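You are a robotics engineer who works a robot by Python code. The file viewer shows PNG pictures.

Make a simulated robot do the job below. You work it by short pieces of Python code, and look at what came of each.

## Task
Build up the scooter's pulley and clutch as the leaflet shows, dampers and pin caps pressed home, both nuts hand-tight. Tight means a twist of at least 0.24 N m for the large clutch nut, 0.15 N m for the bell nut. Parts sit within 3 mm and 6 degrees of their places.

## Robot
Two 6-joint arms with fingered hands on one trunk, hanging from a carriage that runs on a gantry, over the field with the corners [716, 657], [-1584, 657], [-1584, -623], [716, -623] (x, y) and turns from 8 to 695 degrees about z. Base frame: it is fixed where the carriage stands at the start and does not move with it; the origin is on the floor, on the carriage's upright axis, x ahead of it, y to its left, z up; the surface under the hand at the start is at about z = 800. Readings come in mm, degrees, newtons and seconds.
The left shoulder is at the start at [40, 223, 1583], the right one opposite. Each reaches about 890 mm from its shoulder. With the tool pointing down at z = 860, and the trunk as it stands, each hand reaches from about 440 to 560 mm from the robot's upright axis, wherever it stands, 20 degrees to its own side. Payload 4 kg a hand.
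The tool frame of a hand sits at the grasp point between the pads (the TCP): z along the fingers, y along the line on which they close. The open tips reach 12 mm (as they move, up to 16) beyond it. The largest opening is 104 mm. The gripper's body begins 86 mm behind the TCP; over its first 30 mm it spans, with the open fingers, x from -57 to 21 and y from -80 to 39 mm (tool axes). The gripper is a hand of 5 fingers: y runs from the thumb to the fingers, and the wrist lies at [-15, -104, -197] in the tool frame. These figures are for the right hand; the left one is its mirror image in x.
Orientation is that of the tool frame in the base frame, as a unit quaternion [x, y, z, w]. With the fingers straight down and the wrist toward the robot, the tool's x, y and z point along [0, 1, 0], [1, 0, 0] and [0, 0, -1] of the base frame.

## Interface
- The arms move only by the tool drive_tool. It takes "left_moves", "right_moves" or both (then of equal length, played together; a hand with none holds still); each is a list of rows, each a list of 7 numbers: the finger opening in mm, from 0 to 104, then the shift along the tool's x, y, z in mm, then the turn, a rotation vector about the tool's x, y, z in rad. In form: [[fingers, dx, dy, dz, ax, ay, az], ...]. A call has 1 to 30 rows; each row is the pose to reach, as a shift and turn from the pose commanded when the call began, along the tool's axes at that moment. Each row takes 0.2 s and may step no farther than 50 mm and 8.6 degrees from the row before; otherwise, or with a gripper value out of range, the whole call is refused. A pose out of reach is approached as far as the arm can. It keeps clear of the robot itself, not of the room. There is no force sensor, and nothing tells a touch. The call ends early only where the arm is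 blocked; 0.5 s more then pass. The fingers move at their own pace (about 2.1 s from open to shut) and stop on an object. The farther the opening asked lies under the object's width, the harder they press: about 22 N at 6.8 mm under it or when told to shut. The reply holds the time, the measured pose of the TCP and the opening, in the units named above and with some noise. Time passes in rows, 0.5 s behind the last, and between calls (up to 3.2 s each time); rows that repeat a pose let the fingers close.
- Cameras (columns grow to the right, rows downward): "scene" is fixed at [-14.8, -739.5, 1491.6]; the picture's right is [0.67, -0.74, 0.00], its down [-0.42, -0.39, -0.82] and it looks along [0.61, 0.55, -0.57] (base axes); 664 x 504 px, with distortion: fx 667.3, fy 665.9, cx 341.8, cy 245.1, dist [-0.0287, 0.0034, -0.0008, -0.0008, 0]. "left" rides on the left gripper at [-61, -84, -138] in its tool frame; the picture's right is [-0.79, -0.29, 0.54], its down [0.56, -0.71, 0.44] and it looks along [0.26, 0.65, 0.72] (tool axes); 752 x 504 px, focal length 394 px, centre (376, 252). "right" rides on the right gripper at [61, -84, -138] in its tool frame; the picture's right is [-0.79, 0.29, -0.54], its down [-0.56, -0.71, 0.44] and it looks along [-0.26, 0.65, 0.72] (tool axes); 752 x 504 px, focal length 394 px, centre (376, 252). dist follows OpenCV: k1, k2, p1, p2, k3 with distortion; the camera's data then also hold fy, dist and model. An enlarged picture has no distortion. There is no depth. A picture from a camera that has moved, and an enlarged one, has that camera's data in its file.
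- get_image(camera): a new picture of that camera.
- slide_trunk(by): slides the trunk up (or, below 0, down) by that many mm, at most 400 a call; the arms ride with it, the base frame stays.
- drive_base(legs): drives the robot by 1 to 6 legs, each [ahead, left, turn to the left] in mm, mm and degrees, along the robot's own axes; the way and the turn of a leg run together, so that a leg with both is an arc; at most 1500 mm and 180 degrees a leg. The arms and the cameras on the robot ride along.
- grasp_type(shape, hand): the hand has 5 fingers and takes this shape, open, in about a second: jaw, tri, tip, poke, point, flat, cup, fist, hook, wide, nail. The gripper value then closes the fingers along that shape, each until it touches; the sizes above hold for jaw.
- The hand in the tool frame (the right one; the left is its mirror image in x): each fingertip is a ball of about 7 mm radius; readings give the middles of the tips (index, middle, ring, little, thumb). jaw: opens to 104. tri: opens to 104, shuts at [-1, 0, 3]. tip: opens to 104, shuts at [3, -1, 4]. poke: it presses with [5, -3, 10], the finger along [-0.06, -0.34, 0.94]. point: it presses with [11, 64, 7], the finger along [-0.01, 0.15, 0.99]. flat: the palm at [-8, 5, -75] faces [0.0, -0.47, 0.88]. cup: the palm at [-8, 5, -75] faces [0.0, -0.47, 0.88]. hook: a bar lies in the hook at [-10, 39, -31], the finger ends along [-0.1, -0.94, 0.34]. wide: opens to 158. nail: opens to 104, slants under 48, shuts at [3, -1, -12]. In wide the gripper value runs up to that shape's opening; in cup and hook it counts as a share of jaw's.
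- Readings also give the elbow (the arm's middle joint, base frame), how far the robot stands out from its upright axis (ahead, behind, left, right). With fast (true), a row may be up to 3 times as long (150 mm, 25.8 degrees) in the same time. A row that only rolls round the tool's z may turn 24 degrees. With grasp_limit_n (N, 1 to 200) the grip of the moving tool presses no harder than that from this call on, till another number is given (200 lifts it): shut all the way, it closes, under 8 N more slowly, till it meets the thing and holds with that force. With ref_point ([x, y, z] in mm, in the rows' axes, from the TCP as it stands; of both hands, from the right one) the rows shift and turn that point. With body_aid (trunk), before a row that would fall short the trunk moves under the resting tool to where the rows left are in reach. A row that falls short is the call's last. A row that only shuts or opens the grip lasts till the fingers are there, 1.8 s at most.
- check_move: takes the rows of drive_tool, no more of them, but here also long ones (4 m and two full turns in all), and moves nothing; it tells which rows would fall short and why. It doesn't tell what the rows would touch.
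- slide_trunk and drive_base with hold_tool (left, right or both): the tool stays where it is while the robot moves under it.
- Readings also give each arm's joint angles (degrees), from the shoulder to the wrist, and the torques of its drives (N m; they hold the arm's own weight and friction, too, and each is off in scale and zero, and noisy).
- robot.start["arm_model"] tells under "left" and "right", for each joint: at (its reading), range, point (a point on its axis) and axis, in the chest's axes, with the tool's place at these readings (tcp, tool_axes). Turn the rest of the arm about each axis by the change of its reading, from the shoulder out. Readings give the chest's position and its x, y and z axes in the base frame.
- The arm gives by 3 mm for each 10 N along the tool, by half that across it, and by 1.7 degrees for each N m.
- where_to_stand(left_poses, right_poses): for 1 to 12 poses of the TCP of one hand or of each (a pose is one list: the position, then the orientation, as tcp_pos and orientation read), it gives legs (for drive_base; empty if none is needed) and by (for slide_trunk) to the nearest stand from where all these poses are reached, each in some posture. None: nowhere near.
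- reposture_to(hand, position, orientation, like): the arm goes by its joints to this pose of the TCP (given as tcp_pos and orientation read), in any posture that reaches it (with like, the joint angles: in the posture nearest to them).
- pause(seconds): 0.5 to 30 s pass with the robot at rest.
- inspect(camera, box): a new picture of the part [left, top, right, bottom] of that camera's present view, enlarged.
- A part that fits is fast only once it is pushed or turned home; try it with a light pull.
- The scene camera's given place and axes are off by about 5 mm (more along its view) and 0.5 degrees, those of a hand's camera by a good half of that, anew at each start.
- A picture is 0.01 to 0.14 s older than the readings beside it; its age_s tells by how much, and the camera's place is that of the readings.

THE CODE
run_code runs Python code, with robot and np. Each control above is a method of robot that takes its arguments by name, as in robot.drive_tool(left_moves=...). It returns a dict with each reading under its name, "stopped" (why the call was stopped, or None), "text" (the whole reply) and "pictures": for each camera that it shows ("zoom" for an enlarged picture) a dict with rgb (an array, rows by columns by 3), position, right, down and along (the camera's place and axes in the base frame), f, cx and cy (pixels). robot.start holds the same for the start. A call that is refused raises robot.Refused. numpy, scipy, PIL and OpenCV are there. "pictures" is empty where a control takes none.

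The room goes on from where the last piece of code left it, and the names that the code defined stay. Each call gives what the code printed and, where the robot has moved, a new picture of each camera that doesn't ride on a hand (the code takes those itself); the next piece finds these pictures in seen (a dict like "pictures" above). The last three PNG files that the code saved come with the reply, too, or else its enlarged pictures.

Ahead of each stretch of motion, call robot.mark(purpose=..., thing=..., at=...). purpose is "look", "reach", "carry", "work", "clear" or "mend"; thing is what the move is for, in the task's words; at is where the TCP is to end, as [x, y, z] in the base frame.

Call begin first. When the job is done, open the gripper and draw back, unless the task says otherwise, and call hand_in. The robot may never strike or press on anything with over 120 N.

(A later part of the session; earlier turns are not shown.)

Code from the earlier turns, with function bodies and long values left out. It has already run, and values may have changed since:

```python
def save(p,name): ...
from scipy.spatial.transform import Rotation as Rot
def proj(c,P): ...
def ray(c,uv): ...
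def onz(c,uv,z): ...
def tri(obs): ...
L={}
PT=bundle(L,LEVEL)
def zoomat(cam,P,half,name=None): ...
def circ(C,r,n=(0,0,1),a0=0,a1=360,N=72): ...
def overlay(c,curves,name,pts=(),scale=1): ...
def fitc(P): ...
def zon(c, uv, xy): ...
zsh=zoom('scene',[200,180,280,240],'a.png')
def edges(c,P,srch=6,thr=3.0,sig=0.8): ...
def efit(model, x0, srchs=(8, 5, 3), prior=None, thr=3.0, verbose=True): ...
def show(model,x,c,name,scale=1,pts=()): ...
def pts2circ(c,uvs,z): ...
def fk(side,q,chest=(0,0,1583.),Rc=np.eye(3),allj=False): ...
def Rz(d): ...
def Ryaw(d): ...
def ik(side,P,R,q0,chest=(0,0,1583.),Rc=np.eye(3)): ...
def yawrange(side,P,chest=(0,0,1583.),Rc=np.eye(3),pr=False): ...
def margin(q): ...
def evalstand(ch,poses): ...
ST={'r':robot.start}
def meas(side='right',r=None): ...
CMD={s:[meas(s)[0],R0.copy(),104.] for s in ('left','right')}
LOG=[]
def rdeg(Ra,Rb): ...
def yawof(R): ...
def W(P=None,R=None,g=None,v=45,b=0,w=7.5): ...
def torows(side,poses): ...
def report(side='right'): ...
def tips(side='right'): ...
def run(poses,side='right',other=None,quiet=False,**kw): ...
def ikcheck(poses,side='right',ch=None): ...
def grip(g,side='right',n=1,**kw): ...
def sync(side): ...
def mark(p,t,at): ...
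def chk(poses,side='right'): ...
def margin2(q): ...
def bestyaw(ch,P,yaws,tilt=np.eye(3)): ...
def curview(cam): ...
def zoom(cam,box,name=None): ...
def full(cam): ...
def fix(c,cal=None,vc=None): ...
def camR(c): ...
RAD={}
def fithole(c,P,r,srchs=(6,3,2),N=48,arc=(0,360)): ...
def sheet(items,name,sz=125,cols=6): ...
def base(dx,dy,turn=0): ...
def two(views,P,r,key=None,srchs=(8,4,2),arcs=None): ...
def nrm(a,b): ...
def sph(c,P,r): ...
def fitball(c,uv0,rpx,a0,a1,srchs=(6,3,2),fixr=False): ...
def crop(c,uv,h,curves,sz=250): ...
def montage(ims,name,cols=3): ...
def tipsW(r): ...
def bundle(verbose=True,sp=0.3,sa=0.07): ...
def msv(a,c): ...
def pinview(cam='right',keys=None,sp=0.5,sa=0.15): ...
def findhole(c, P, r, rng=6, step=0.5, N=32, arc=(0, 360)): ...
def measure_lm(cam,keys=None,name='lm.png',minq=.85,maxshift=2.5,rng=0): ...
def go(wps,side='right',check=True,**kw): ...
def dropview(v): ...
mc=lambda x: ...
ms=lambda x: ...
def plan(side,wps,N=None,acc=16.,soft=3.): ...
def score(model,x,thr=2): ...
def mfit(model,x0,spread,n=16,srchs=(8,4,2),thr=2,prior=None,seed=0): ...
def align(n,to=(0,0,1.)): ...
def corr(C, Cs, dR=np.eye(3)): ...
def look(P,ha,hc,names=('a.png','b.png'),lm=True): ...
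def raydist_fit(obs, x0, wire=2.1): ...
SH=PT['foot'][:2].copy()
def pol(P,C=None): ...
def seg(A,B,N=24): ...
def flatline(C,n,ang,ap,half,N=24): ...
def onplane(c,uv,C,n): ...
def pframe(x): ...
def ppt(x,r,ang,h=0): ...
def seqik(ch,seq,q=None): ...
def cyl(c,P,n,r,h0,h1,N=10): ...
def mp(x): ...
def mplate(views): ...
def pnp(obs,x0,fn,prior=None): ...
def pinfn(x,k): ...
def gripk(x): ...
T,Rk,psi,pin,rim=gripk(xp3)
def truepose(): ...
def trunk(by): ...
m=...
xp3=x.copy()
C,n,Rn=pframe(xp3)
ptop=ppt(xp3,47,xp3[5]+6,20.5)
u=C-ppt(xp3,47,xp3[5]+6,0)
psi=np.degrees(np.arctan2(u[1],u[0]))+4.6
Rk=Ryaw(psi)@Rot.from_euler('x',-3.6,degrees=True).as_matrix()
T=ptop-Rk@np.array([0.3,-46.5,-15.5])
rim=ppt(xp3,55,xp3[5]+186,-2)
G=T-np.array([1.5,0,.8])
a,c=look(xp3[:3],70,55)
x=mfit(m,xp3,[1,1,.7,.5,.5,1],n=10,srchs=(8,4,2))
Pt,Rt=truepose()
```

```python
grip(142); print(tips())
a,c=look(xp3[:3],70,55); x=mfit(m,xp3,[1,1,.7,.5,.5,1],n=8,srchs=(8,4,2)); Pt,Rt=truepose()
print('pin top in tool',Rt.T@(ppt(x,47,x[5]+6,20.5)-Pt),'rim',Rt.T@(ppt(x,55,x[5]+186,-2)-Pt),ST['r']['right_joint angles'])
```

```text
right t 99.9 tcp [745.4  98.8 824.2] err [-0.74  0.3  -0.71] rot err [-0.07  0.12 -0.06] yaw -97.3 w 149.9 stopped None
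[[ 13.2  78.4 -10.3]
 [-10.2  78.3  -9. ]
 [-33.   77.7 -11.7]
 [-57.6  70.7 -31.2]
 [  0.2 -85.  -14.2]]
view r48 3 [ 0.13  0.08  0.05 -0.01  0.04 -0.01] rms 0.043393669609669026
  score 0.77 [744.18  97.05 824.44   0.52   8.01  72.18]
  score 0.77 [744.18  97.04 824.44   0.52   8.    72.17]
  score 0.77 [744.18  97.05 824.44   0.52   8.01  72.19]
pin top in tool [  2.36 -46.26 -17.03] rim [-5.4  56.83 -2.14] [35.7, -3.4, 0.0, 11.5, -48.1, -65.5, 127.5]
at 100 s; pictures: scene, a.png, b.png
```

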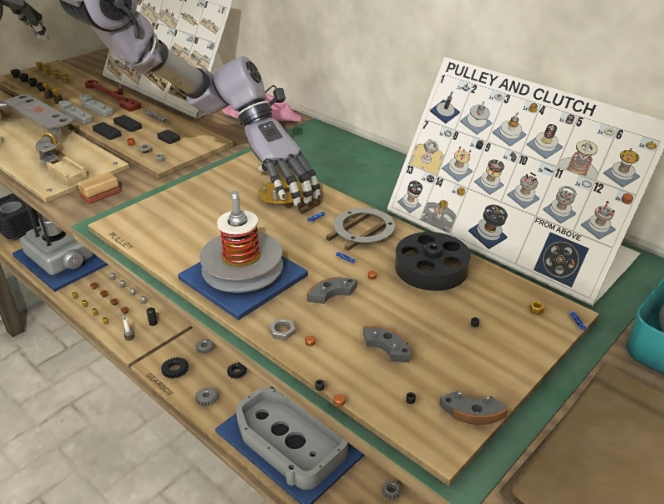

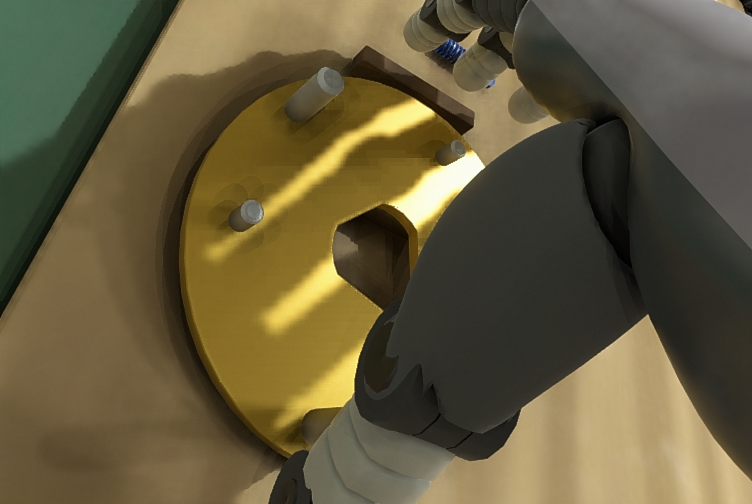

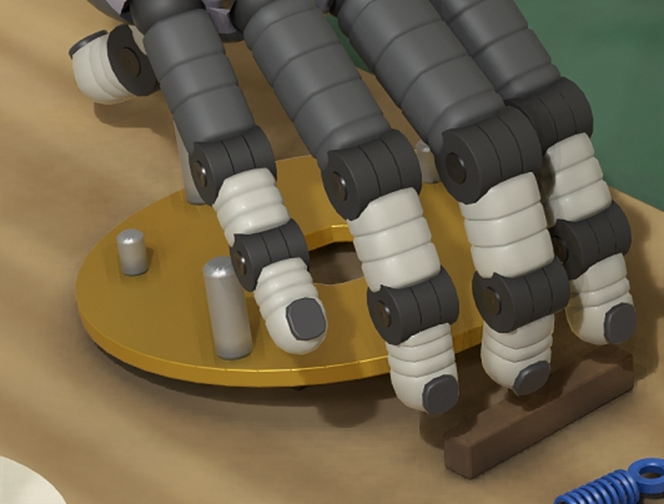

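```python
G=CMD['right'][0]+Rk[:,0]*1.5
go([W(G,g=120,v=2)]); print(tips())
grip(84,grasp_limit_n=14,n=2); print(tips())
a,c=look(xp3[:3],70,55); x=mfit(m,xp3,[1,1,.7,.5,.5,1],n=10,srchs=(8,4,2)); Pt,Rt=truepose()
print('pin top in tool',Rt.T@(ppt(x,47,x[5]+6,20.5)-Pt),'rim',Rt.T@(ppt(x,55,x[5]+186,-2)-Pt))
t_=zoomat('scene',Pt+Rt@[0,-55,-12],22,'c.png')
```

```text
right t 102.5 tcp [748.9  98.9 825.7] err [1.28 0.59 0.79] rot err [-0.07  0.12 -0.06] yaw -97.3 w 122.0 stopped None
[[ 11.9  65.9  -1.3]
 [-10.1  66.1  -1.1]
 [-31.8  67.5  -4.4]
 [-56.1  62.  -23. ]
 [  0.6 -68.   -2.9]]
right t 104.0 tcp [749.1  98.8 825.8] err [1.48 0.49 0.89] rot err [ 0.61 -0.15 -0.05] yaw -97.3 w 100.3 stopped None
[[ 10.5  55.9   4.1]
 [-10.3  58.1   4.2]
 [-31.3  53.8   0.5]
 [-52.7  47.8 -15.3]
 [  0.2 -60.1   0.3]]
view r50 3 [ 0.04  0.26 -0.24  0.05  0.04 -0.  ] rms 0.031478323704763875
  score 0.77 [744.18  97.05 824.44   0.52   8.01  72.18]
  score 0.77 [744.18  97.04 824.44   0.52   8.    72.17]
  score 0.77 [744.18  97.05 824.45   0.5    8.02  72.18]
pin top in tool [ -1.14 -45.92 -15.06] rim [-8.97 57.36 -1.57]
at 104 s; pictures: scene, a.png, b.png, c.png
```

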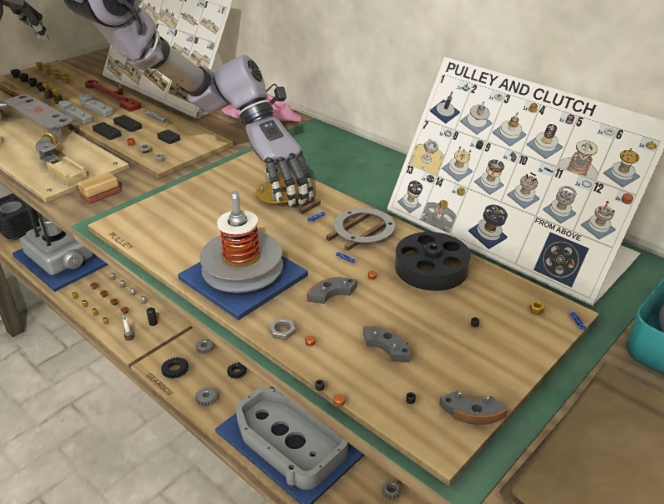

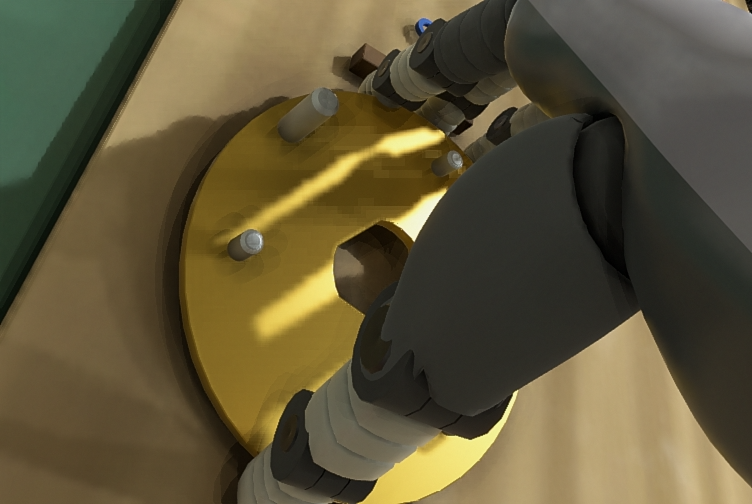

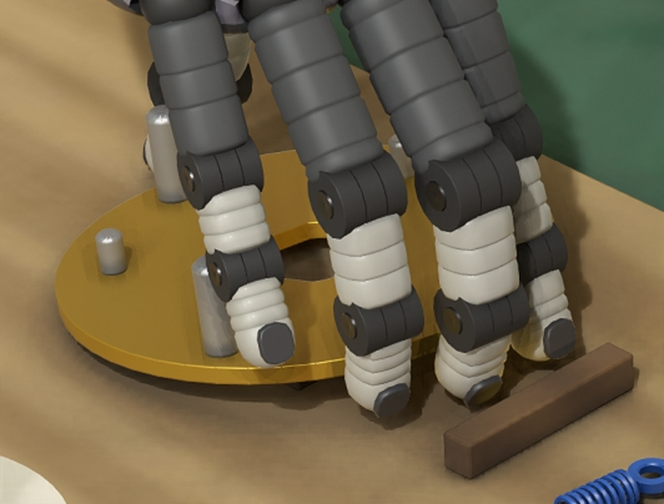

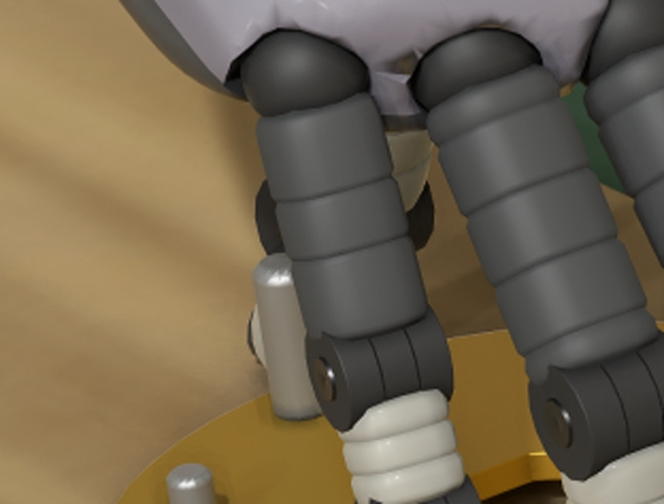

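```python
x=pnp([(c,('t',0,0),(176,195)),(c,('t',0,20.5),(162,113)),(c,('s',0,0),(112,268)),(a,('t',2,0),(293,130)),(a,('s',2,0),(241,250)),(a,('t',2,21),(325,100))],xp3,pinfn)
m=mplate([(a,dict(tall=[2],small=[2],flats=[0,2],bot=[(0,70)],top=[(-70,-50)])),(c,dict(tall=[0],small=[0],bot=[(190,230)],top=[(100,130)]))])
x=mfit(m,x,[1,1,.7,.5,.5,1],n=10,srchs=(8,4,2)); show(m,x,a,'a.png'); show(m,x,c,'b.png')
print('pin top in tool',Rt.T@(ppt(x,47,x[5]+6,20.5)-Pt),'pin base',Rt.T@(ppt(x,47,x[5]+6,0)-Pt),'centre',Rt.T@(x[:3]-Pt))
```

```text
pnp [740.37 101.94 824.4    1.15   7.01  79.1 ] 2.0
  score 0.82 [740.99 102.15 824.     0.26   7.12  79.16]
  score 0.82 [740.99 102.15 824.     0.25   7.11  79.17]
  score 0.82 [740.99 102.16 824.01   0.24   7.11  79.16]
pin top in tool [-10.73 -50.42 -15.57] pin base [-10.5  -48.94   4.87] centre [-8.48 -2.11  1.45]
at 104 s; pictures: a.png, b.png
```

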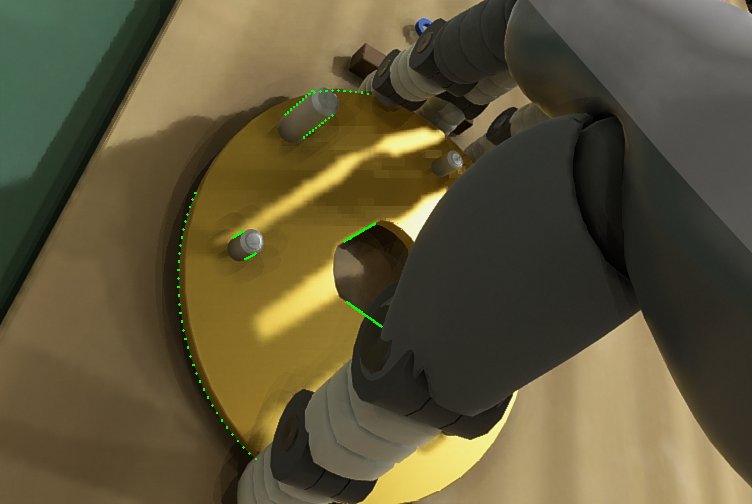

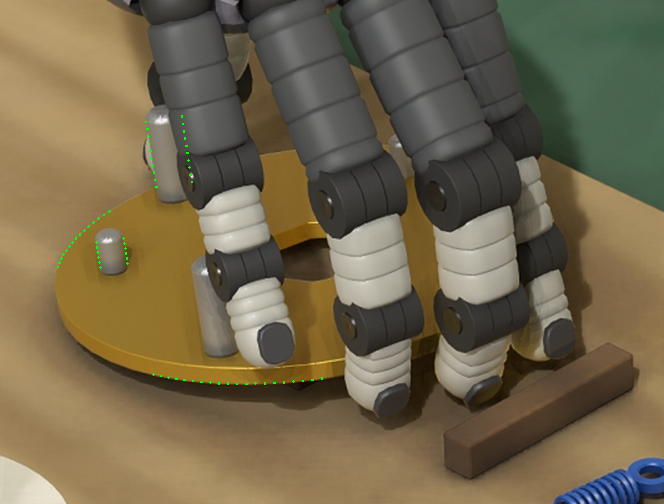

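```python
xp4=x.copy()
def gript(x,k=2,h1=8.0,h2=-5.3):
    C,n,Rn=pframe(x); ang=x[5]+6+120*k
    th=ppt(x,43-6,ang,h1); fi=ppt(x,np.sqrt(61**2-8.2**2),ang,h2)
    y=(fi-th); L_=np.linalg.norm(y); y/=L_; xx=Rn@np.array([-np.sin(np.radians(ang)),np.cos(np.radians(ang)),0]); z=np.cross(xx,y)
    R=np.array([xx,y,z]).T; T=(th+fi)/2-R@np.array([-0.6,-0.6,3.4])
    return T,R,L_,th,fi
T,Rt_,L_,th,fi=gript(xp4); print(T,Rt_,L_,th,fi)
for ch in [(242,443,1474),(300,420,1474),(330,400,1474),(360,380,1474),(400,360,1474)]:
    print(ch,seqik(ch,[(T+[0,0,60],Rt_),(T,Rt_)]))
for A in (30,150):
    xs=np.array([SH[0],SH[1],929.5,0,0,A]); Ts,Rs,_,_,_=gript(xs,k=0 if A==30 else 1)
    for ch in [(180,255,1474),(150,255,1474),(120,255,1474),(180,255,1520),(150,200,1500)]: print(A,np.round(yawof(Rs)),ch,seqik(ch,[(Ts+[0,0,65],Rs),(Ts,Rs)]))
```

```text
[783.15  74.26 831.34] [[ 0.57  0.71 -0.41]
 [ 0.81 -0.55  0.17]
 [-0.1  -0.43 -0.9 ]] 26.955905695641235 [771.39  82.16 834.43] [790.58  67.22 822.8 ]
(242, 443, 1474) ([18, -6], array([ 45.,   6.,   0.,   9.,  -9., -46.,  36.]))
(300, 420, 1474) ([17, 16], array([ 22.,   5.,   0.,  49.,  -7., -66.,  35.]))
(330, 400, 1474) ([15, 14], array([ 15.,   3.,   0.,  60.,  -9., -69.,  36.]))
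(360, 380, 1474) ([12, 12], array([  9.,   1.,   0.,  68., -11., -72.,  37.]))
(400, 360, 1474) ([9, 10], array([  2.,  -1.,   0.,  77., -13., -73.,  38.]))
30 36.0 (180, 255, 1474) ([8, 10], array([  1.,  -1.,   0., 100.,   3., -95., -36.]))
30 36.0 (150, 255, 1474) ([9, 10], array([  6.,  -1.,   0.,  95.,   3., -94., -36.]))
30 36.0 (120, 255, 1474) ([10, 10], array([ 11.,  -1.,   0.,  88.,   3., -93., -35.]))
30 36.0 (180, 255, 1520) ([9, 10], array([  1.,  -1.,   0.,  92.,   3., -87., -36.]))
30 36.0 (150, 200, 1500) ([0, 1], array([  6., -10.,   0.,  89.,  -5., -89., -36.]))
150 -84.0 (180, 255, 1474) ([7, 19], array([-11.,  15.,   0., 108.,   8., -96.,  88.]))
150 -84.0 (150, 255, 1474) ([7, 18], array([ -5.,  14.,   0., 103.,   6., -97.,  86.]))
150 -84.0 (120, 255, 1474) ([7, 18], array([  0.,  13.,   0.,  97.,   5., -97.,  85.]))
150 -84.0 (180, 255, 1520) ([15, 24], array([-10.,  13.,   0.,  99.,   5., -88.,  86.]))
150 -84.0 (150, 200, 1500) ([9, 14], array([ -5.,   3.,   0.,  99.,  -4., -94.,  84.]))
at 104 s; pictures: none, as the robot has not moved
```

```python
mark('mend','drive plate',T)
grip(140,quiet=True)
P=CMD['right'][0].copy()
go([W(P+[0,0,30],v=12,b=15),W([T[0]-70-12,T[1]+35+5,T[2]+62],Rt_,g=104,v=30)])
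ST['r']=robot.grasp_type(shape='tri',hand='right'); LOG.append(ST['r']); CMD['right'][2]=104.
def base(dx,dy,turn=0):
    c0=np.array(ST['r']['chest position']); P0=meas()[0]; keep=CMD['right'][1].copy()
    r=robot.drive_base(legs=[[float(dx),float(dy),float(turn)]]); ST['r']=r; LOG.append(r); sync('right'); sync('left')
    if turn==0 and np.abs(rdeg(meas()[1],keep)).max()<.6: CMD['right'][1]=keep
    print('base',r['robot x, y, heading'],r['chest position'],r['stopped']); report()
base(70,-35)
go([W(T+[0,0,30],Rt_,g=24,v=12)]); print(tips())
a,c=look(xp4[:3]+[15,-10,0],70,55)
```

```text
right t 109.6 tcp [702.2 114.8 891.6] err [ 1.05  0.54 -1.74] rot err [-0.17 -0.04  0.04] yaw -37.9 w 103.0 stopped None
base [310.5, 408.1, -0.1] [312.6, 407.7, 1474.9] None
right t 111.8 tcp [770.2  78.6 893.1] err [0. 0. 0.] rot err [-0.12 -0.14  0.02] yaw -37.9 w 103.5 stopped None
right t 114.0 tcp [783.8  74.9 861.3] err [ 0.65  0.64 -0.04] rot err [-0.07  0.01  0.03] yaw -37.9 w 25.8 stopped None
[[  6.5  19.2   4.7]
 [-10.3  17.6   3.5]
 [-26.   -6.5 -55.3]
 [-41.3 -10.  -63. ]
 [  0.1 -18.2   1. ]]
view r55 2 [ 1.02  0.01 -0.06 -0.11 -0.    0.03] rms 0.0512738482392084
at 114 s; pictures: scene, a.png, b.png
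```

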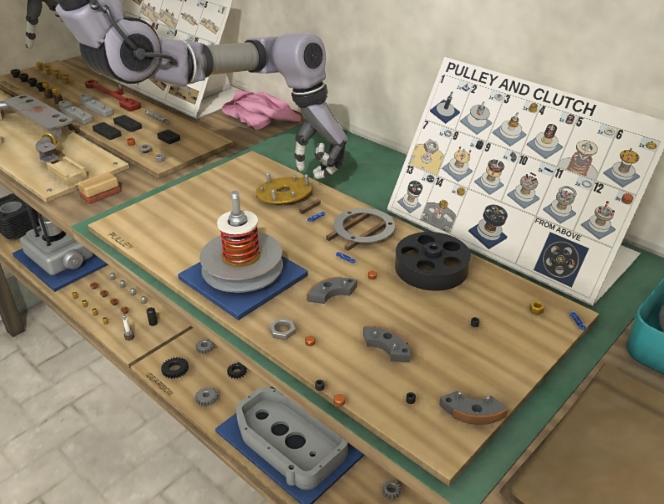

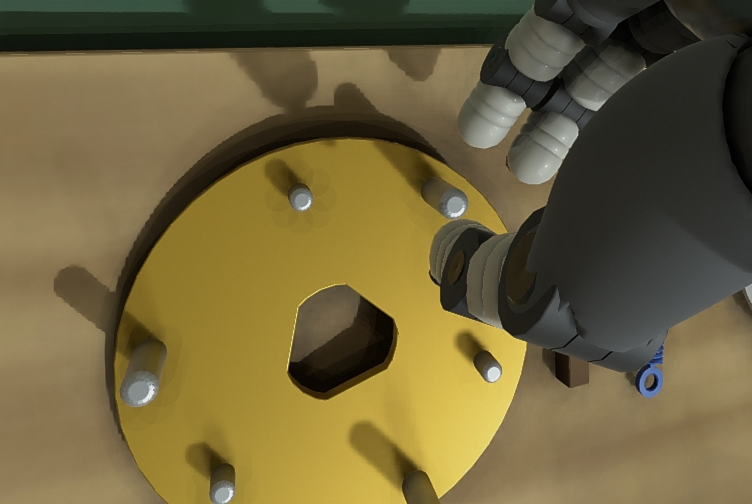

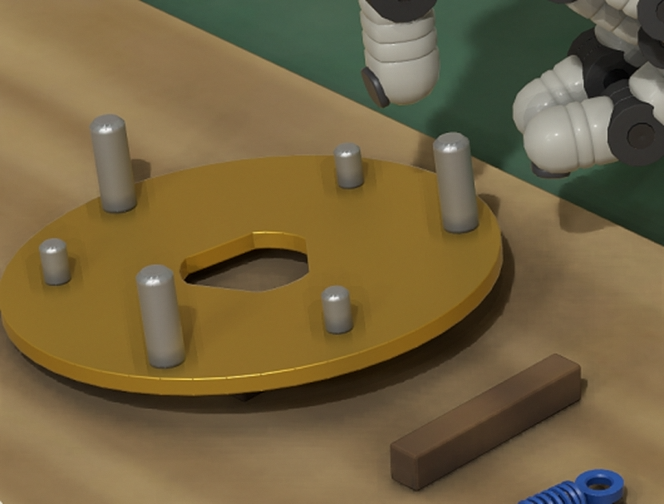

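```python
m=mplate([(a,dict(tall=[0,2],small=[0,1,2],flats=[0,1,2],bot=[(60,110)],top=[(-25,20),(-120,-80)])),(c,dict(tall=[0,1,2],small=[0,1,2],bot=[(190,290)],top=[(20,70),(100,120)]))])
x=mfit(m,xp4,[1,1,.7,.5,.5,1],n=10,srchs=(8,4,2)); show(m,x,a,'a.png'); xp4=x.copy()
T,Rt_,L_,th,fi=gript(xp4); Pt,Rt=truepose(); print(T,Pt,Pt-CMD['right'][0])
c2=zoomat('scene',Pt,25); a2=zoomat('right',Pt,30)
TW=tips()@Rt.T+Pt; ims=[]
for cam,i,a0,a1 in [(c2,1,110,260),(c2,4,-20,90),(a2,0,30,200),(a2,1,20,200),(a2,4,170,260)]:
    D=np.linalg.norm(TW[i]-fix(cam)['position']); xb,C=fitball(cam,proj(fix(cam),TW[i]),7*cam['f']/D,a0,a1,srchs=(10,5,2))
    print(cam['name'],i,xb[2]*D/cam['f'],(xb[:2]-proj(fix(cam),TW[i]))*D/cam['f']); ims.append(crop(cam,xb,xb[2]*2,[C,sph(cam,TW[i],.5)]))
montage(ims,'b.png')
```

```text
score 0.83 [740.85 102.48 824.08   0.16   7.12  79.04]
  score 0.83 [740.85 102.48 824.08   0.16   7.11  79.05]
  score 0.83 [740.85 102.47 824.08   0.16   7.12  79.05]
[782.95  74.5  831.5 ] [784.82  74.91 861.24] [ 1.67  0.64 -0.1 ]
scene 1 7.5668206273786005 [ 1.19 -0.08]
scene 4 7.268303207032584 [0.02 0.85]
right 0 6.723155169929435 [0.57 0.32]
right 1 7.067288242604605 [ 0.59 -0.16]
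right 4 4.671432705609598 [-2.83 -0.79]
at 114 s; pictures: a.png, b.png
```

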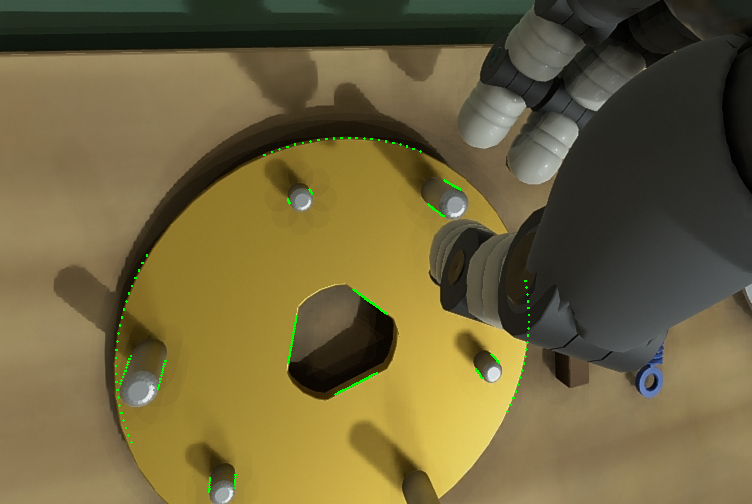

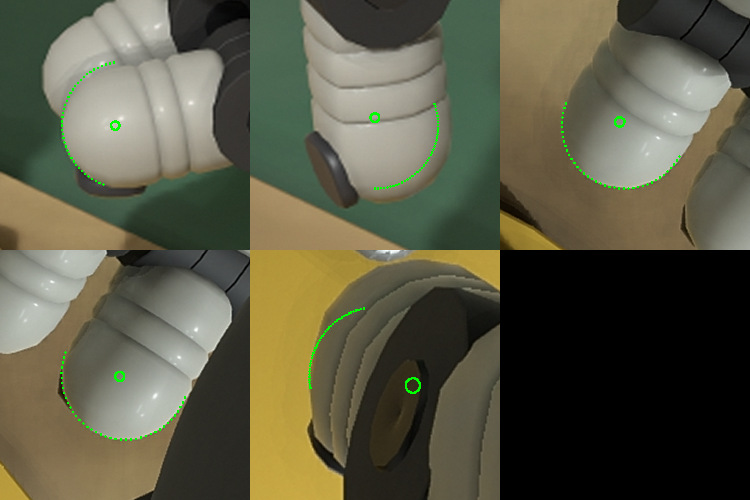

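```python
C,n,Rn=pframe(xp4); T2=T+n*1.3-Rt_[:,1]*0.3
off=Pt-CMD['right'][0]; G=T2-off*np.array([.8,.8,0])
go([W(G+n*22,Rt_,v=6),W(G,v=5)])
a,c=look(xp4[:3]+[25,-18,0],50,40)
m=mplate([(a,dict(tall=[2],small=[2],flats=[0],top=[(-15,25)])),(c,dict(tall=[1,2],small=[1,2],bot=[(220,290)],top=[(20,70)]))])
x=mfit(m,xp4,[.5,.5,.5,.3,.3,.5],n=6,srchs=(6,3,2)); Pt,Rt=truepose()
print('pin in tool',Rt.T@(ppt(x,47,x[5]+246,8)-Pt),'rim',Rt.T@(ppt(x,55,x[5]+246,-2)-Pt),tips(),(tips()@Rt.T+Pt-x[:3])@n)
```

```text
right t 115.7 tcp [784.7  73.1 834.6] err [ 3.3  -1.22  1.69] rot err [ 0.01 -0.09  0.05] yaw -37.9 w 23.1 stopped None
view not pinned {'sp1a': [-0.8, 1.1]}
  score 0.70 [741.13 102.74 823.7    0.09   7.07  78.99]
  score 0.70 [741.13 102.74 823.7    0.1    7.06  78.99]
  score 0.70 [741.13 102.74 823.71   0.1    7.06  78.99]
pin in tool [ 0.22 -5.88  2.45] rim [0.2  6.01 7.21] [[  7.   17.6   3.8]
 [-10.7  19.    4.2]
 [-26.2  -7.3 -55.3]
 [-41.8 -10.  -61.7]
 [  0.2 -19.6   3.1]] [-4.7  -5.76 58.96 65.84 14.21]
at 116 s; pictures: scene, a.png, b.png
```

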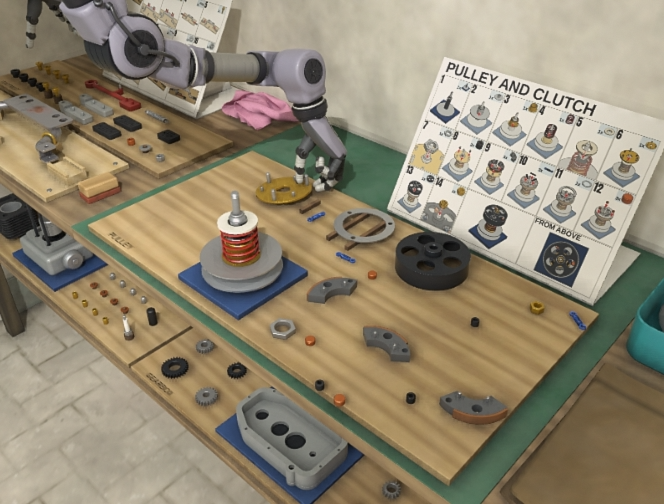

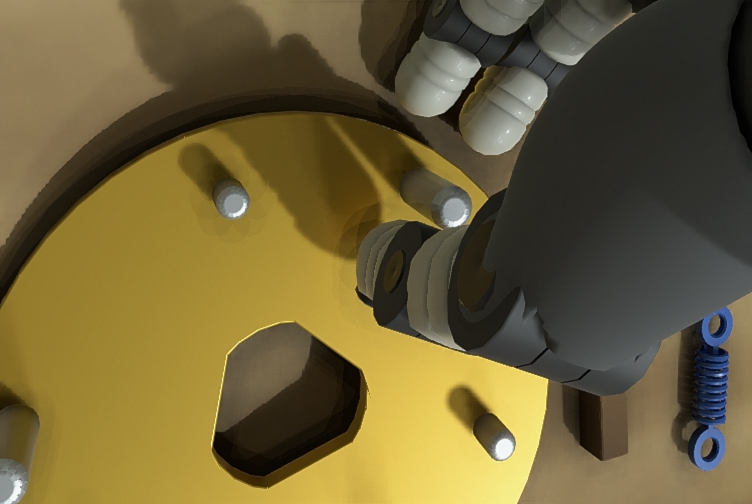

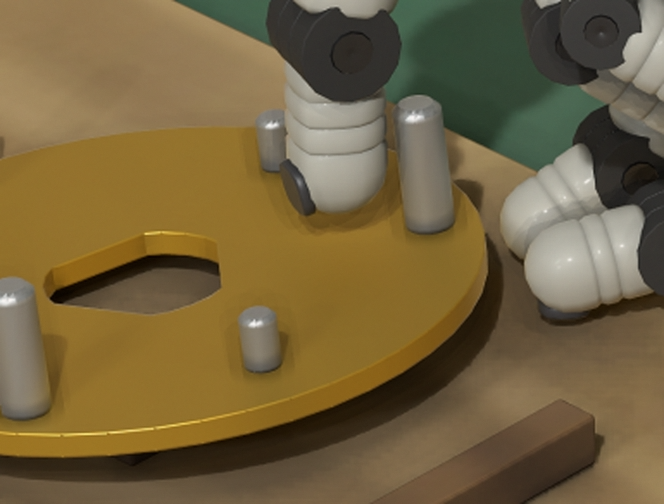

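```python
rad=np.array([np.cos(np.radians(325)),np.sin(np.radians(325)),0])
G=CMD['right'][0]-rad*1.8-np.array([0,0,1.2])
go([W(G,v=2)])
grip(0,grasp_limit_n=18,n=2); print(tips())
a,c=look(xp4[:3]+[25,-18,0],50,40)
def mt(a,c): return mplate([(a,dict(tall=[2],small=[2],flats=[0],top=[(-15,25)])),(c,dict(tall=[1,2],small=[1,2],bot=[(220,290)],top=[(20,70)]))])
m=mt(a,c); x=mfit(m,xp4,[1,1,1,1,1,1],n=14,srchs=(8,4,2)); Pt,Rt=truepose(); show(m,x,a,'a.png'); show(m,x,c,'b.png')
print('pin in tool',Rt.T@(ppt(x,47,x[5]+246,8)-Pt),'rim',Rt.T@(ppt(x,55,x[5]+246,-2)-Pt),(tips()@Rt.T+Pt-x[:3])@nrm(x[3],x[4]))
```

```text
right t 116.5 tcp [784.3  73.4 834.7] err [ 4.37 -1.95  2.99] rot err [-0.24 -0.34  0.08] yaw -37.9 w 23.9 stopped None
right t 118.6 tcp [781.4  77.1 830.7] err [ 1.47  1.75 -1.01] rot err [-0.34 -0.14  0.12] yaw -38.0 w 10.5 stopped None
[[  7.2  12.4   2.2]
 [-10.   11.5   3.8]
 [-26.3  -6.5 -63.4]
 [-41.6  -8.9 -68.9]
 [  0.8 -11.    2.2]]
view not pinned {'sp1a': [0.0, -0.1]}
  score 0.28 [739.88 103.09 824.72   4.21   3.95  78.26]
  score 0.27 [741.28 103.94 823.88   3.83   4.03  78.98]
  score 0.24 [741.58 103.72 824.57  -0.91   6.37  79.23]
pin in tool [-2.5  -1.94  0.02] rim [-2.5   9.45  5.88] [ 0.08 -0.87 67.95 74.07  9.69]
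at 119 s; pictures: scene, a.png, b.png
```

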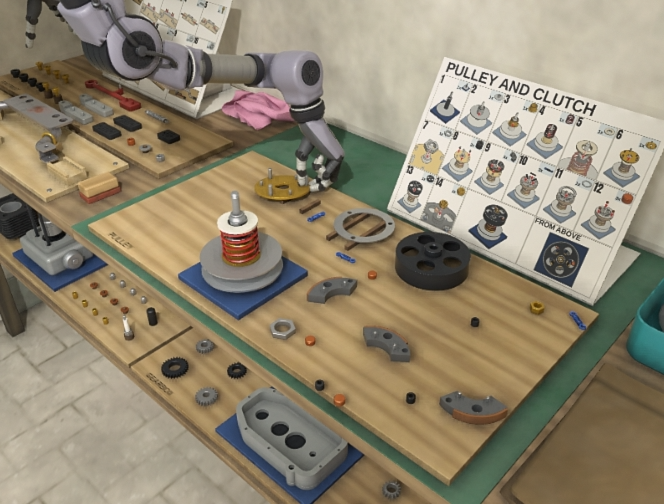

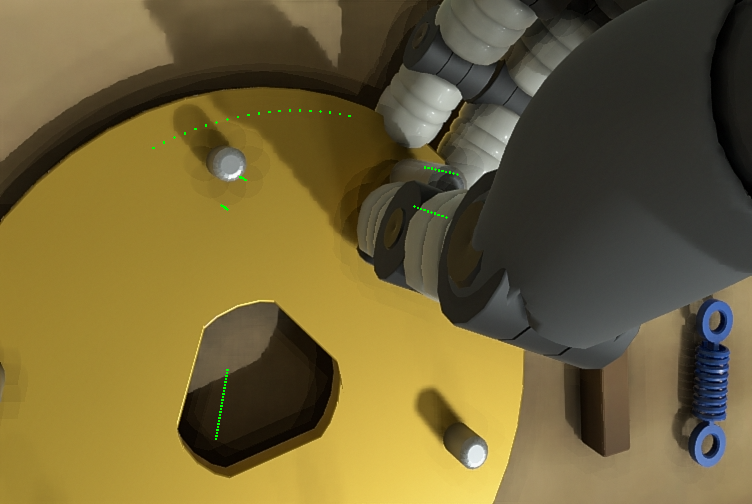

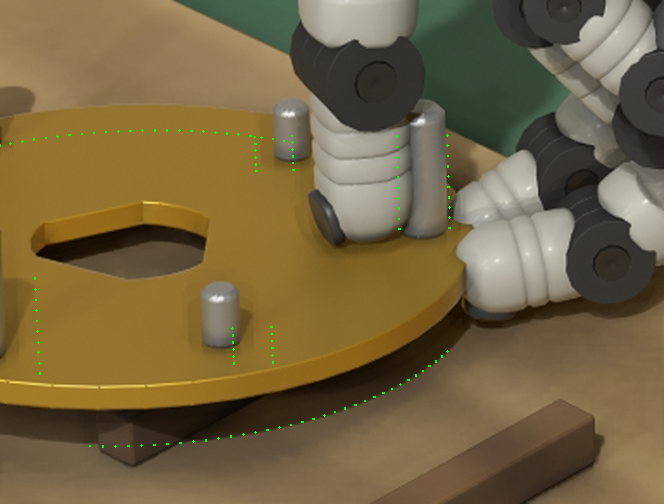

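```python
x=pnp([(c,('s',1,0),(221,338)),(c,('s',2,0),(292,152)),(c,('t',2,0),(428,228)),(c,('t',2,21),(427,107)),(a,('s',2,9.3),(229,163)),(a,('s',1,9.3),(473,453)),(a,('s',1,0),(459,437))],xp4,pinfn)
a=zoomat('right',x[:3]+[10,-5,0],70); c=zoomat('scene',x[:3],50)
m=mplate([(a,dict(tall=[0],small=[1,2],flats=[0,1,2],top=[(-15,25)])),(c,dict(tall=[0,1],small=[0,1,2],bot=[(200,290)],top=[(20,70)]))])
x=mfit(m,x,[.5,.5,.5,.5,.5,.5],n=8,srchs=(8,4,2)); show(m,x,a,'a.png'); show(m,x,c,'b.png')
def inhand(x):
    Pt,Rt=truepose(); C,n,Rn=pframe(x); Rp=Rn@Rz(x[5]); return Rt.T@(C-Pt),Rt.T@Rp
IH=inhand(x); print(IH,'pin',Rt.T@(ppt(x,47,x[5]+246,8)-Pt),(tips()@Rt.T+Pt-x[:3])@nrm(x[3],x[4]))
```

```text
pnp [745.31 109.41 826.58   5.5    3.31  71.98] 3.9
  score 0.84 [744.77 109.24 825.88   4.84   4.35  72.06]
  score 0.84 [744.78 109.24 825.89   4.84   4.35  72.07]
  score 0.84 [744.77 109.24 825.88   4.84   4.36  72.07]
(array([  5.73, -41.99,  24.52]), array([[ 0.96, -0.3 ,  0.  ],
       [-0.27, -0.87, -0.4 ],
       [ 0.12,  0.39, -0.91]])) pin [ 0.21 -2.55 -1.68] [-1.56 -2.73 65.95 71.89  7.87]
at 119 s; pictures: a.png, b.png
```

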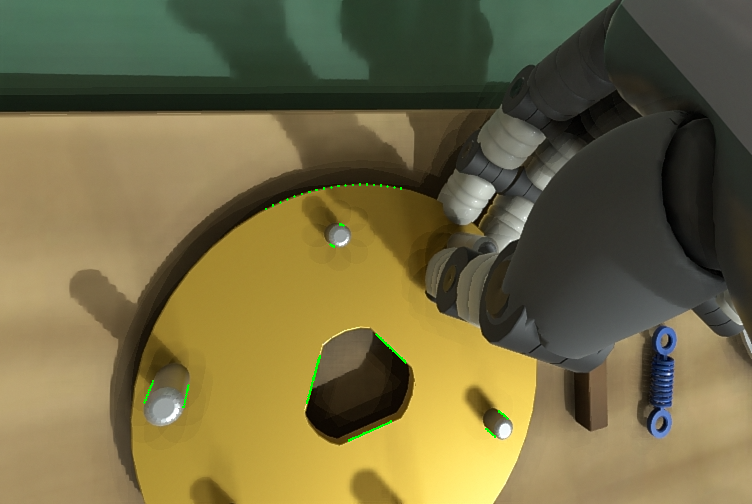

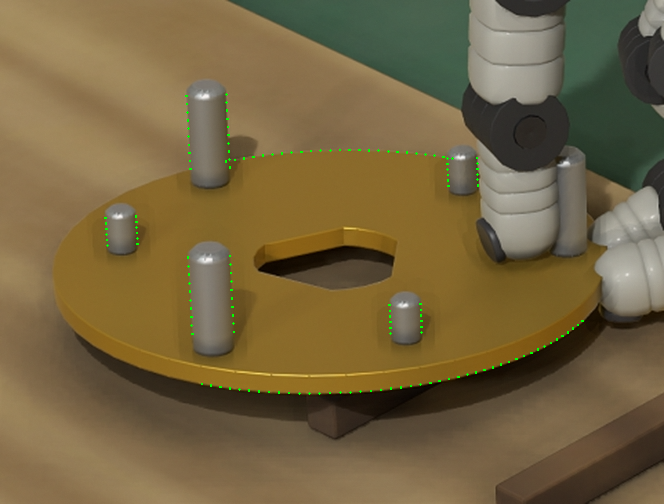

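```python
mark('carry','drive plate',[548,-17,935])
G=CMD['right'][0].copy(); go([W(G+[0,0,16],v=4)]); print(tips())
def platefit(spec_a,spec_c,spread=[1,1,1.5,2,2,1],n=12,ha=70,hc=50):
    global a,c
    Pt,Rt=truepose(); C=Pt+Rt@IH[0]; a,c=look(C,ha,hc); Pt,Rt=truepose(); C=Pt+Rt@IH[0]; Rp=Rt@IH[1]; nn=Rp[:,2]
    u=align((0,0,1.),nn).T@Rp[:,0]; x0=list(C)+[np.degrees(np.arctan(nn[0]/nn[2])),np.degrees(np.arctan(nn[1]/nn[2])),np.degrees(np.arctan2(u[1],u[0]))]
    print('pred',np.array(x0)); m=mplate([(a,spec_a),(c,spec_c)]); x=mfit(m,x0,spread,n=n,srchs=(10,5,2)); show(m,x,a,'a.png'); show(m,x,c,'b.png'); return x
x=platefit(dict(tall=[0],small=[1,2],flats=[0,1,2],top=[(-15,25)]),dict(tall=[0,1],small=[0,1,2],bot=[(200,290)],top=[(20,70)]))
Pt,Rt=truepose(); print(inhand(x),'pin',Rt.T@(ppt(x,47,x[5]+246,8)-Pt),(tips()@Rt.T+Pt-x[:3])@nrm(x[3],x[4]))
```

```text
right t 120.1 tcp [781.5  76.3 847.7] err [ 1.57  0.95 -0.01] rot err [-0.34 -0.14  0.12] yaw -38.0 w 10.1 stopped None
[[  7.2  12.4   2.2]
 [-10.   11.5   3.8]
 [-26.7  -4.7 -65.1]
 [-43.4  -7.1 -69.2]
 [ -0.8  -9.8   1.6]]
view not pinned {'sp1a': [-0.2, -0.1]}
pred [744.87 108.44 842.88   4.84   4.35  72.06]
  score 0.80 [744.02 107.45 842.91   4.6    3.59  73.36]
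  score 0.80 [744.02 107.45 842.91   4.6    3.59  73.36]
  score 0.80 [744.02 107.45 842.91   4.61   3.59  73.36]
(array([  4.44, -42.06,  24.67]), array([[ 0.95, -0.32, -0.01],
       [-0.29, -0.87, -0.4 ],
       [ 0.12,  0.38, -0.92]])) pin [-0.11 -2.37 -1.34] [-1.23 -2.17 67.61 72.49  8.28]
at 120 s; pictures: scene, a.png, b.png
```

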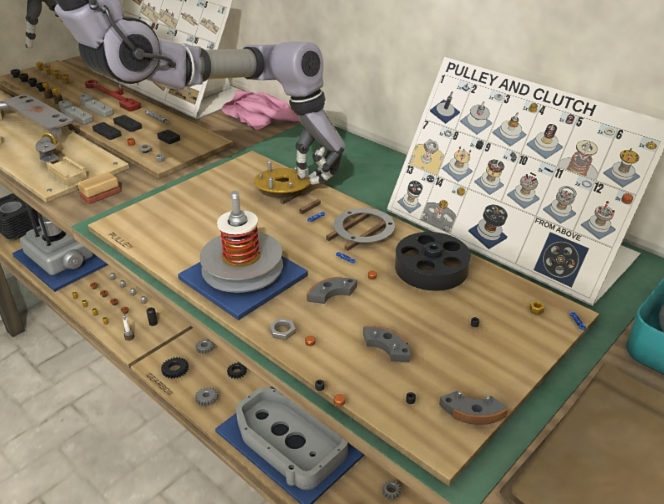

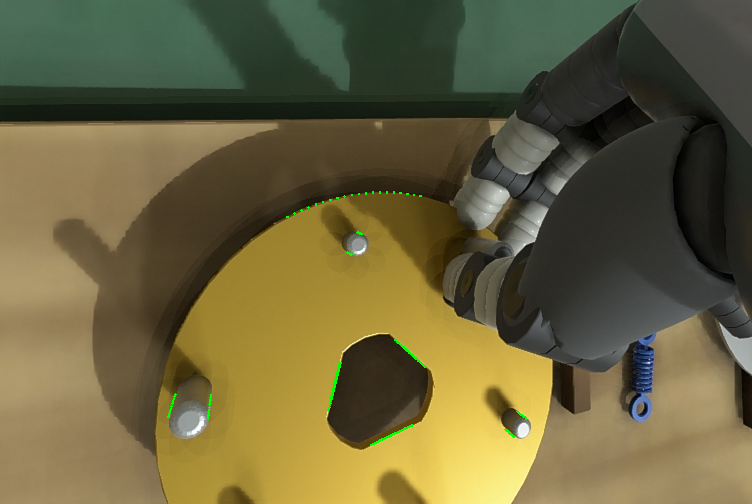

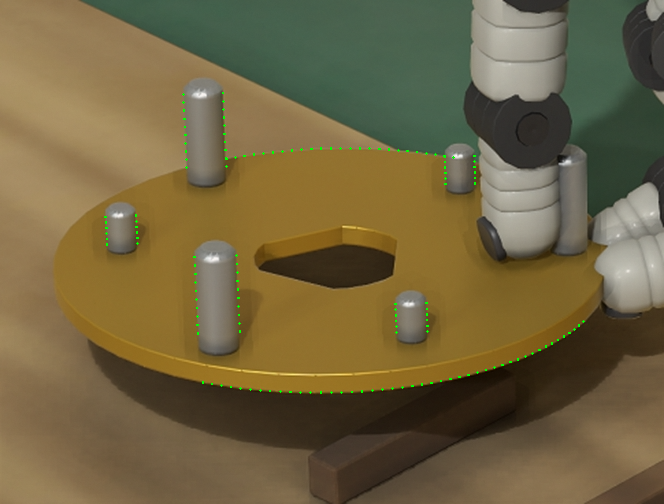

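```python
IH=inhand(x)
def handfor(C,Rp):
    R=Rp@IH[1].T; return np.asarray(C,float)-R@IH[0],R
Ph,Rh=handfor([SH[0]+133,SH[1]+153,993],Rz(150.3)); print(Ph,yawof(Rh))
ps=plan('right',[W(G+[0,0,50],v=14,b=25),W(Ph,Rh,v=22,w=5)],acc=6); t=chk(ps); print(len(ps),t); assert 'every' in t
run(ps); print(tips()); assert ST['r']['right_grip_width']>8
base(-133,-153); print(tips())
x=platefit(dict(tall=[0],small=[1,2],flats=[0,1,2],top=[(60,100)]),dict(tall=[0,1],small=[0,1,2],bot=[(170,290)],top=[(60,130)]))
Pt,Rt=truepose(); print(inhand(x),'pin',Rt.T@(ppt(x,47,x[5]+246,8)-Pt),(tips()@Rt.T+Pt-x[:3])@nrm(x[3],x[4]))
```

```text
[682.31 137.67 998.82] 41.530947088845856
23 every row is in reach
right t 125.3 tcp [683.5 139.2 999. ] err [1.19 1.53 0.18] rot err [ 0.05  0.04 -0.19] yaw 41.4 w 10.3 stopped None
[[  6.   11.2   2.9]
 [-10.3  10.3   2.4]
 [-26.7  -4.7 -65.1]
 [-43.4  -7.1 -69.2]
 [ -0.8  -9.8   1.6]]
base [179.7, 254.3, -0.0] [179.1, 255.7, 1474.6] None
right t 127.2 tcp [551.  -14.5 999. ] err [0. 0. 0.] rot err [ 0.05  0.04 -0.19] yaw 41.4 w 10.3 stopped None
[[  6.   11.2   2.9]
 [-10.3  10.3   2.4]
 [-26.7  -4.7 -65.1]
 [-43.4  -7.1 -69.2]
 [ -0.8  -9.8   1.6]]
view not pinned {'sh1piv': [0.1, -1.2]}
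pred [511.87 -43.35 993.18   0.04  -0.05 150.11]
  score 0.62 [510.58 -42.56 994.05   0.83   0.71 150.62]
  score 0.57 [511.25 -42.61 994.1    0.28   0.7  149.79]
  score 0.57 [511.25 -42.66 993.99   0.34   0.85 149.76]
(array([  5.87, -42.81,  24.04]), array([[ 0.95, -0.33, -0.01],
       [-0.3 , -0.87, -0.38],
       [ 0.12,  0.36, -0.92]])) pin [ 1.75 -2.6  -1.23] [-1.13 -0.18 68.06 72.92  8.16]
at 127 s; pictures: scene, a.png, b.png
```

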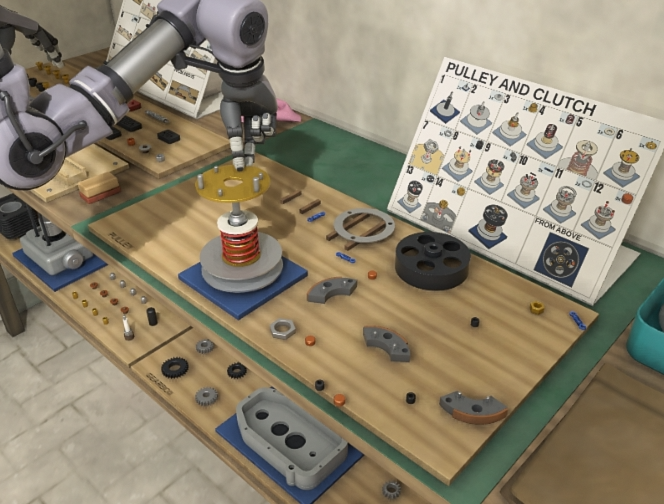

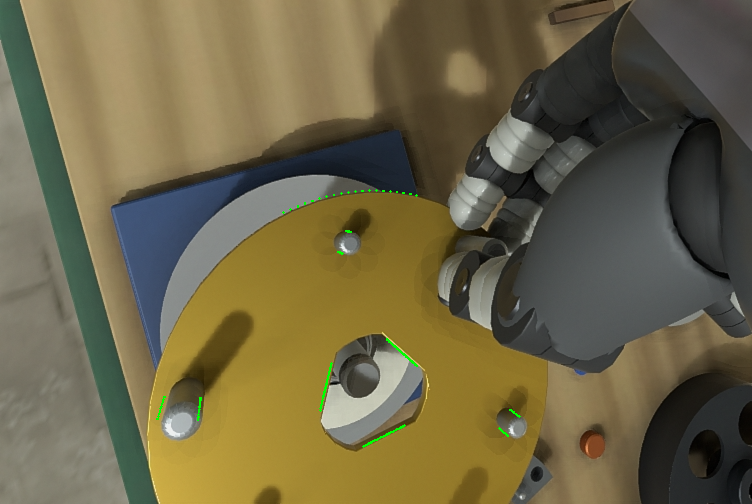

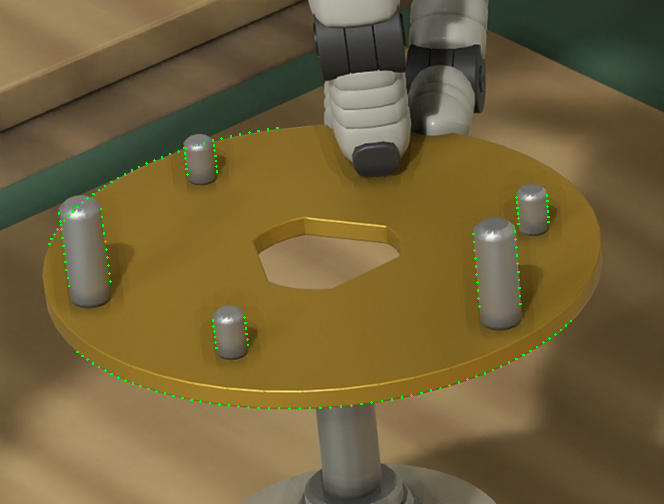

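```python
tp=zoomat('right',[SH[0],SH[1],976.7],14,'c.png')
mt_=lambda y:[(zsh,circ([SH[0],SH[1],y[0]],y[1],a0=-10,a1=120))]
y=efit(mt_,[976.7,4.4],srchs=(4,2))
P0=findhole(tp,np.r_[SH,y[0]],y[1],3); mt2=lambda v:[(tp,circ([v[0],v[1],y[0]],v[2]))]; v=efit(mt2,[P0[0],P0[1],y[1]],srchs=(5,3,2),thr=1.5); show(mt2,v,tp,'c.png')
PT['tip']=np.r_[SH,y[0]]; L['tip']=[(tp,proj(fix(tp),[v[0],v[1],y[0]])),(zsh,proj(fix(zsh),fithole(zsh,PT['tip'],y[1],srchs=(3,2),arc=(-10,120))[0]))]; RAD['tip']=float(v[2])
pinview()
m=mplate([(a,dict(tall=[0],small=[1,2],flats=[0,1,2],top=[(60,100)])),(c,dict(tall=[0,1],small=[0,1,2],bot=[(170,290)],top=[(60,130)]))])
x=mfit(m,x,[.7,.7,.7,1,1,1],n=10,srchs=(8,4,2)); IH=inhand(x); print(IH)
```

```text
[976.57   4.78] n 72 med 0.05
[511.09 -44.72   4.86] n 65 med 0.22
view r61 2 [-0.84  0.33 -0.13  0.12 -0.09  0.18] rms 0.04625269830011796
  score 0.80 [510.57 -42.39 993.9    0.96   0.7  150.69]
  score 0.80 [510.57 -42.39 993.9    0.96   0.7  150.7 ]
  score 0.80 [510.57 -42.39 993.9    0.97   0.69 150.7 ]
(array([  5.35, -42.38,  23.74]), array([[ 0.95, -0.32, -0.01],
       [-0.3 , -0.87, -0.38],
       [ 0.11,  0.36, -0.93]]))
at 127 s; pictures: c.png
```

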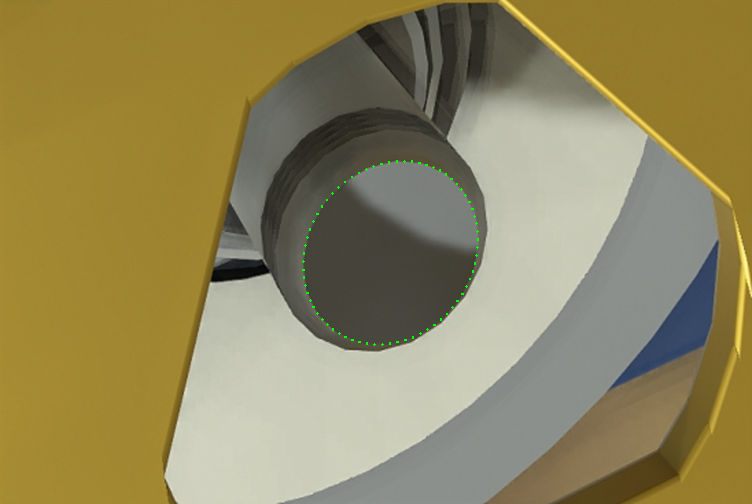

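```python
def platecorr(x,z,A=150.3):
    n=nrm(x[3],x[4]); return corr(x[:3],np.r_[SH,z],Rz(A-x[5])@align(n))
P,R=platecorr(x,943.5)
go([W(P+[0,0,40],R,v=8),W(P,v=12)]); print(tips())
SA=dict(tall=[0],small=[1,2],flats=[1,2],top=[(60,100)]); SC=dict(tall=[0,1],small=[0,1,2],bot=[(170,290)],top=[(60,130)])
x=platefit(SA,SC)
Pt,Rt=truepose(); print(SH,'pin',Rt.T@(ppt(x,47,x[5]+246,8)-Pt),(tips()@Rt.T+Pt-x[:3])@nrm(x[3],x[4]))
```

```text
right t 129.6 tcp [550.8 -14.4 947.6] err [ 0.    2.36 -2.02] rot err [ 0.08  0.15 -0.42] yaw 40.7 w 9.1 stopped None
[[  6.   11.2   2.9]
 [ -9.9  11.5   4.5]
 [-26.7  -4.7 -65.1]
 [-43.4  -7.1 -69.2]
 [ -0.8  -9.8   1.6]]
view not pinned {'tip': [1.0, -0.1]}
pred [510.89 -42.01 941.81   0.21   0.08 149.89]
  score 0.66 [510.34 -43.14 943.6    0.43   0.82 150.49]
  score 0.66 [510.34 -43.14 943.59   0.44   0.81 150.49]
  score 0.66 [510.34 -43.16 943.62   0.43   0.82 150.49]
[510.28 -44.31] pin [ 1.17 -3.51 -2.15] [-2.12 -3.68 67.05 71.79  6.84]
at 130 s; pictures: scene, a.png, b.png
```

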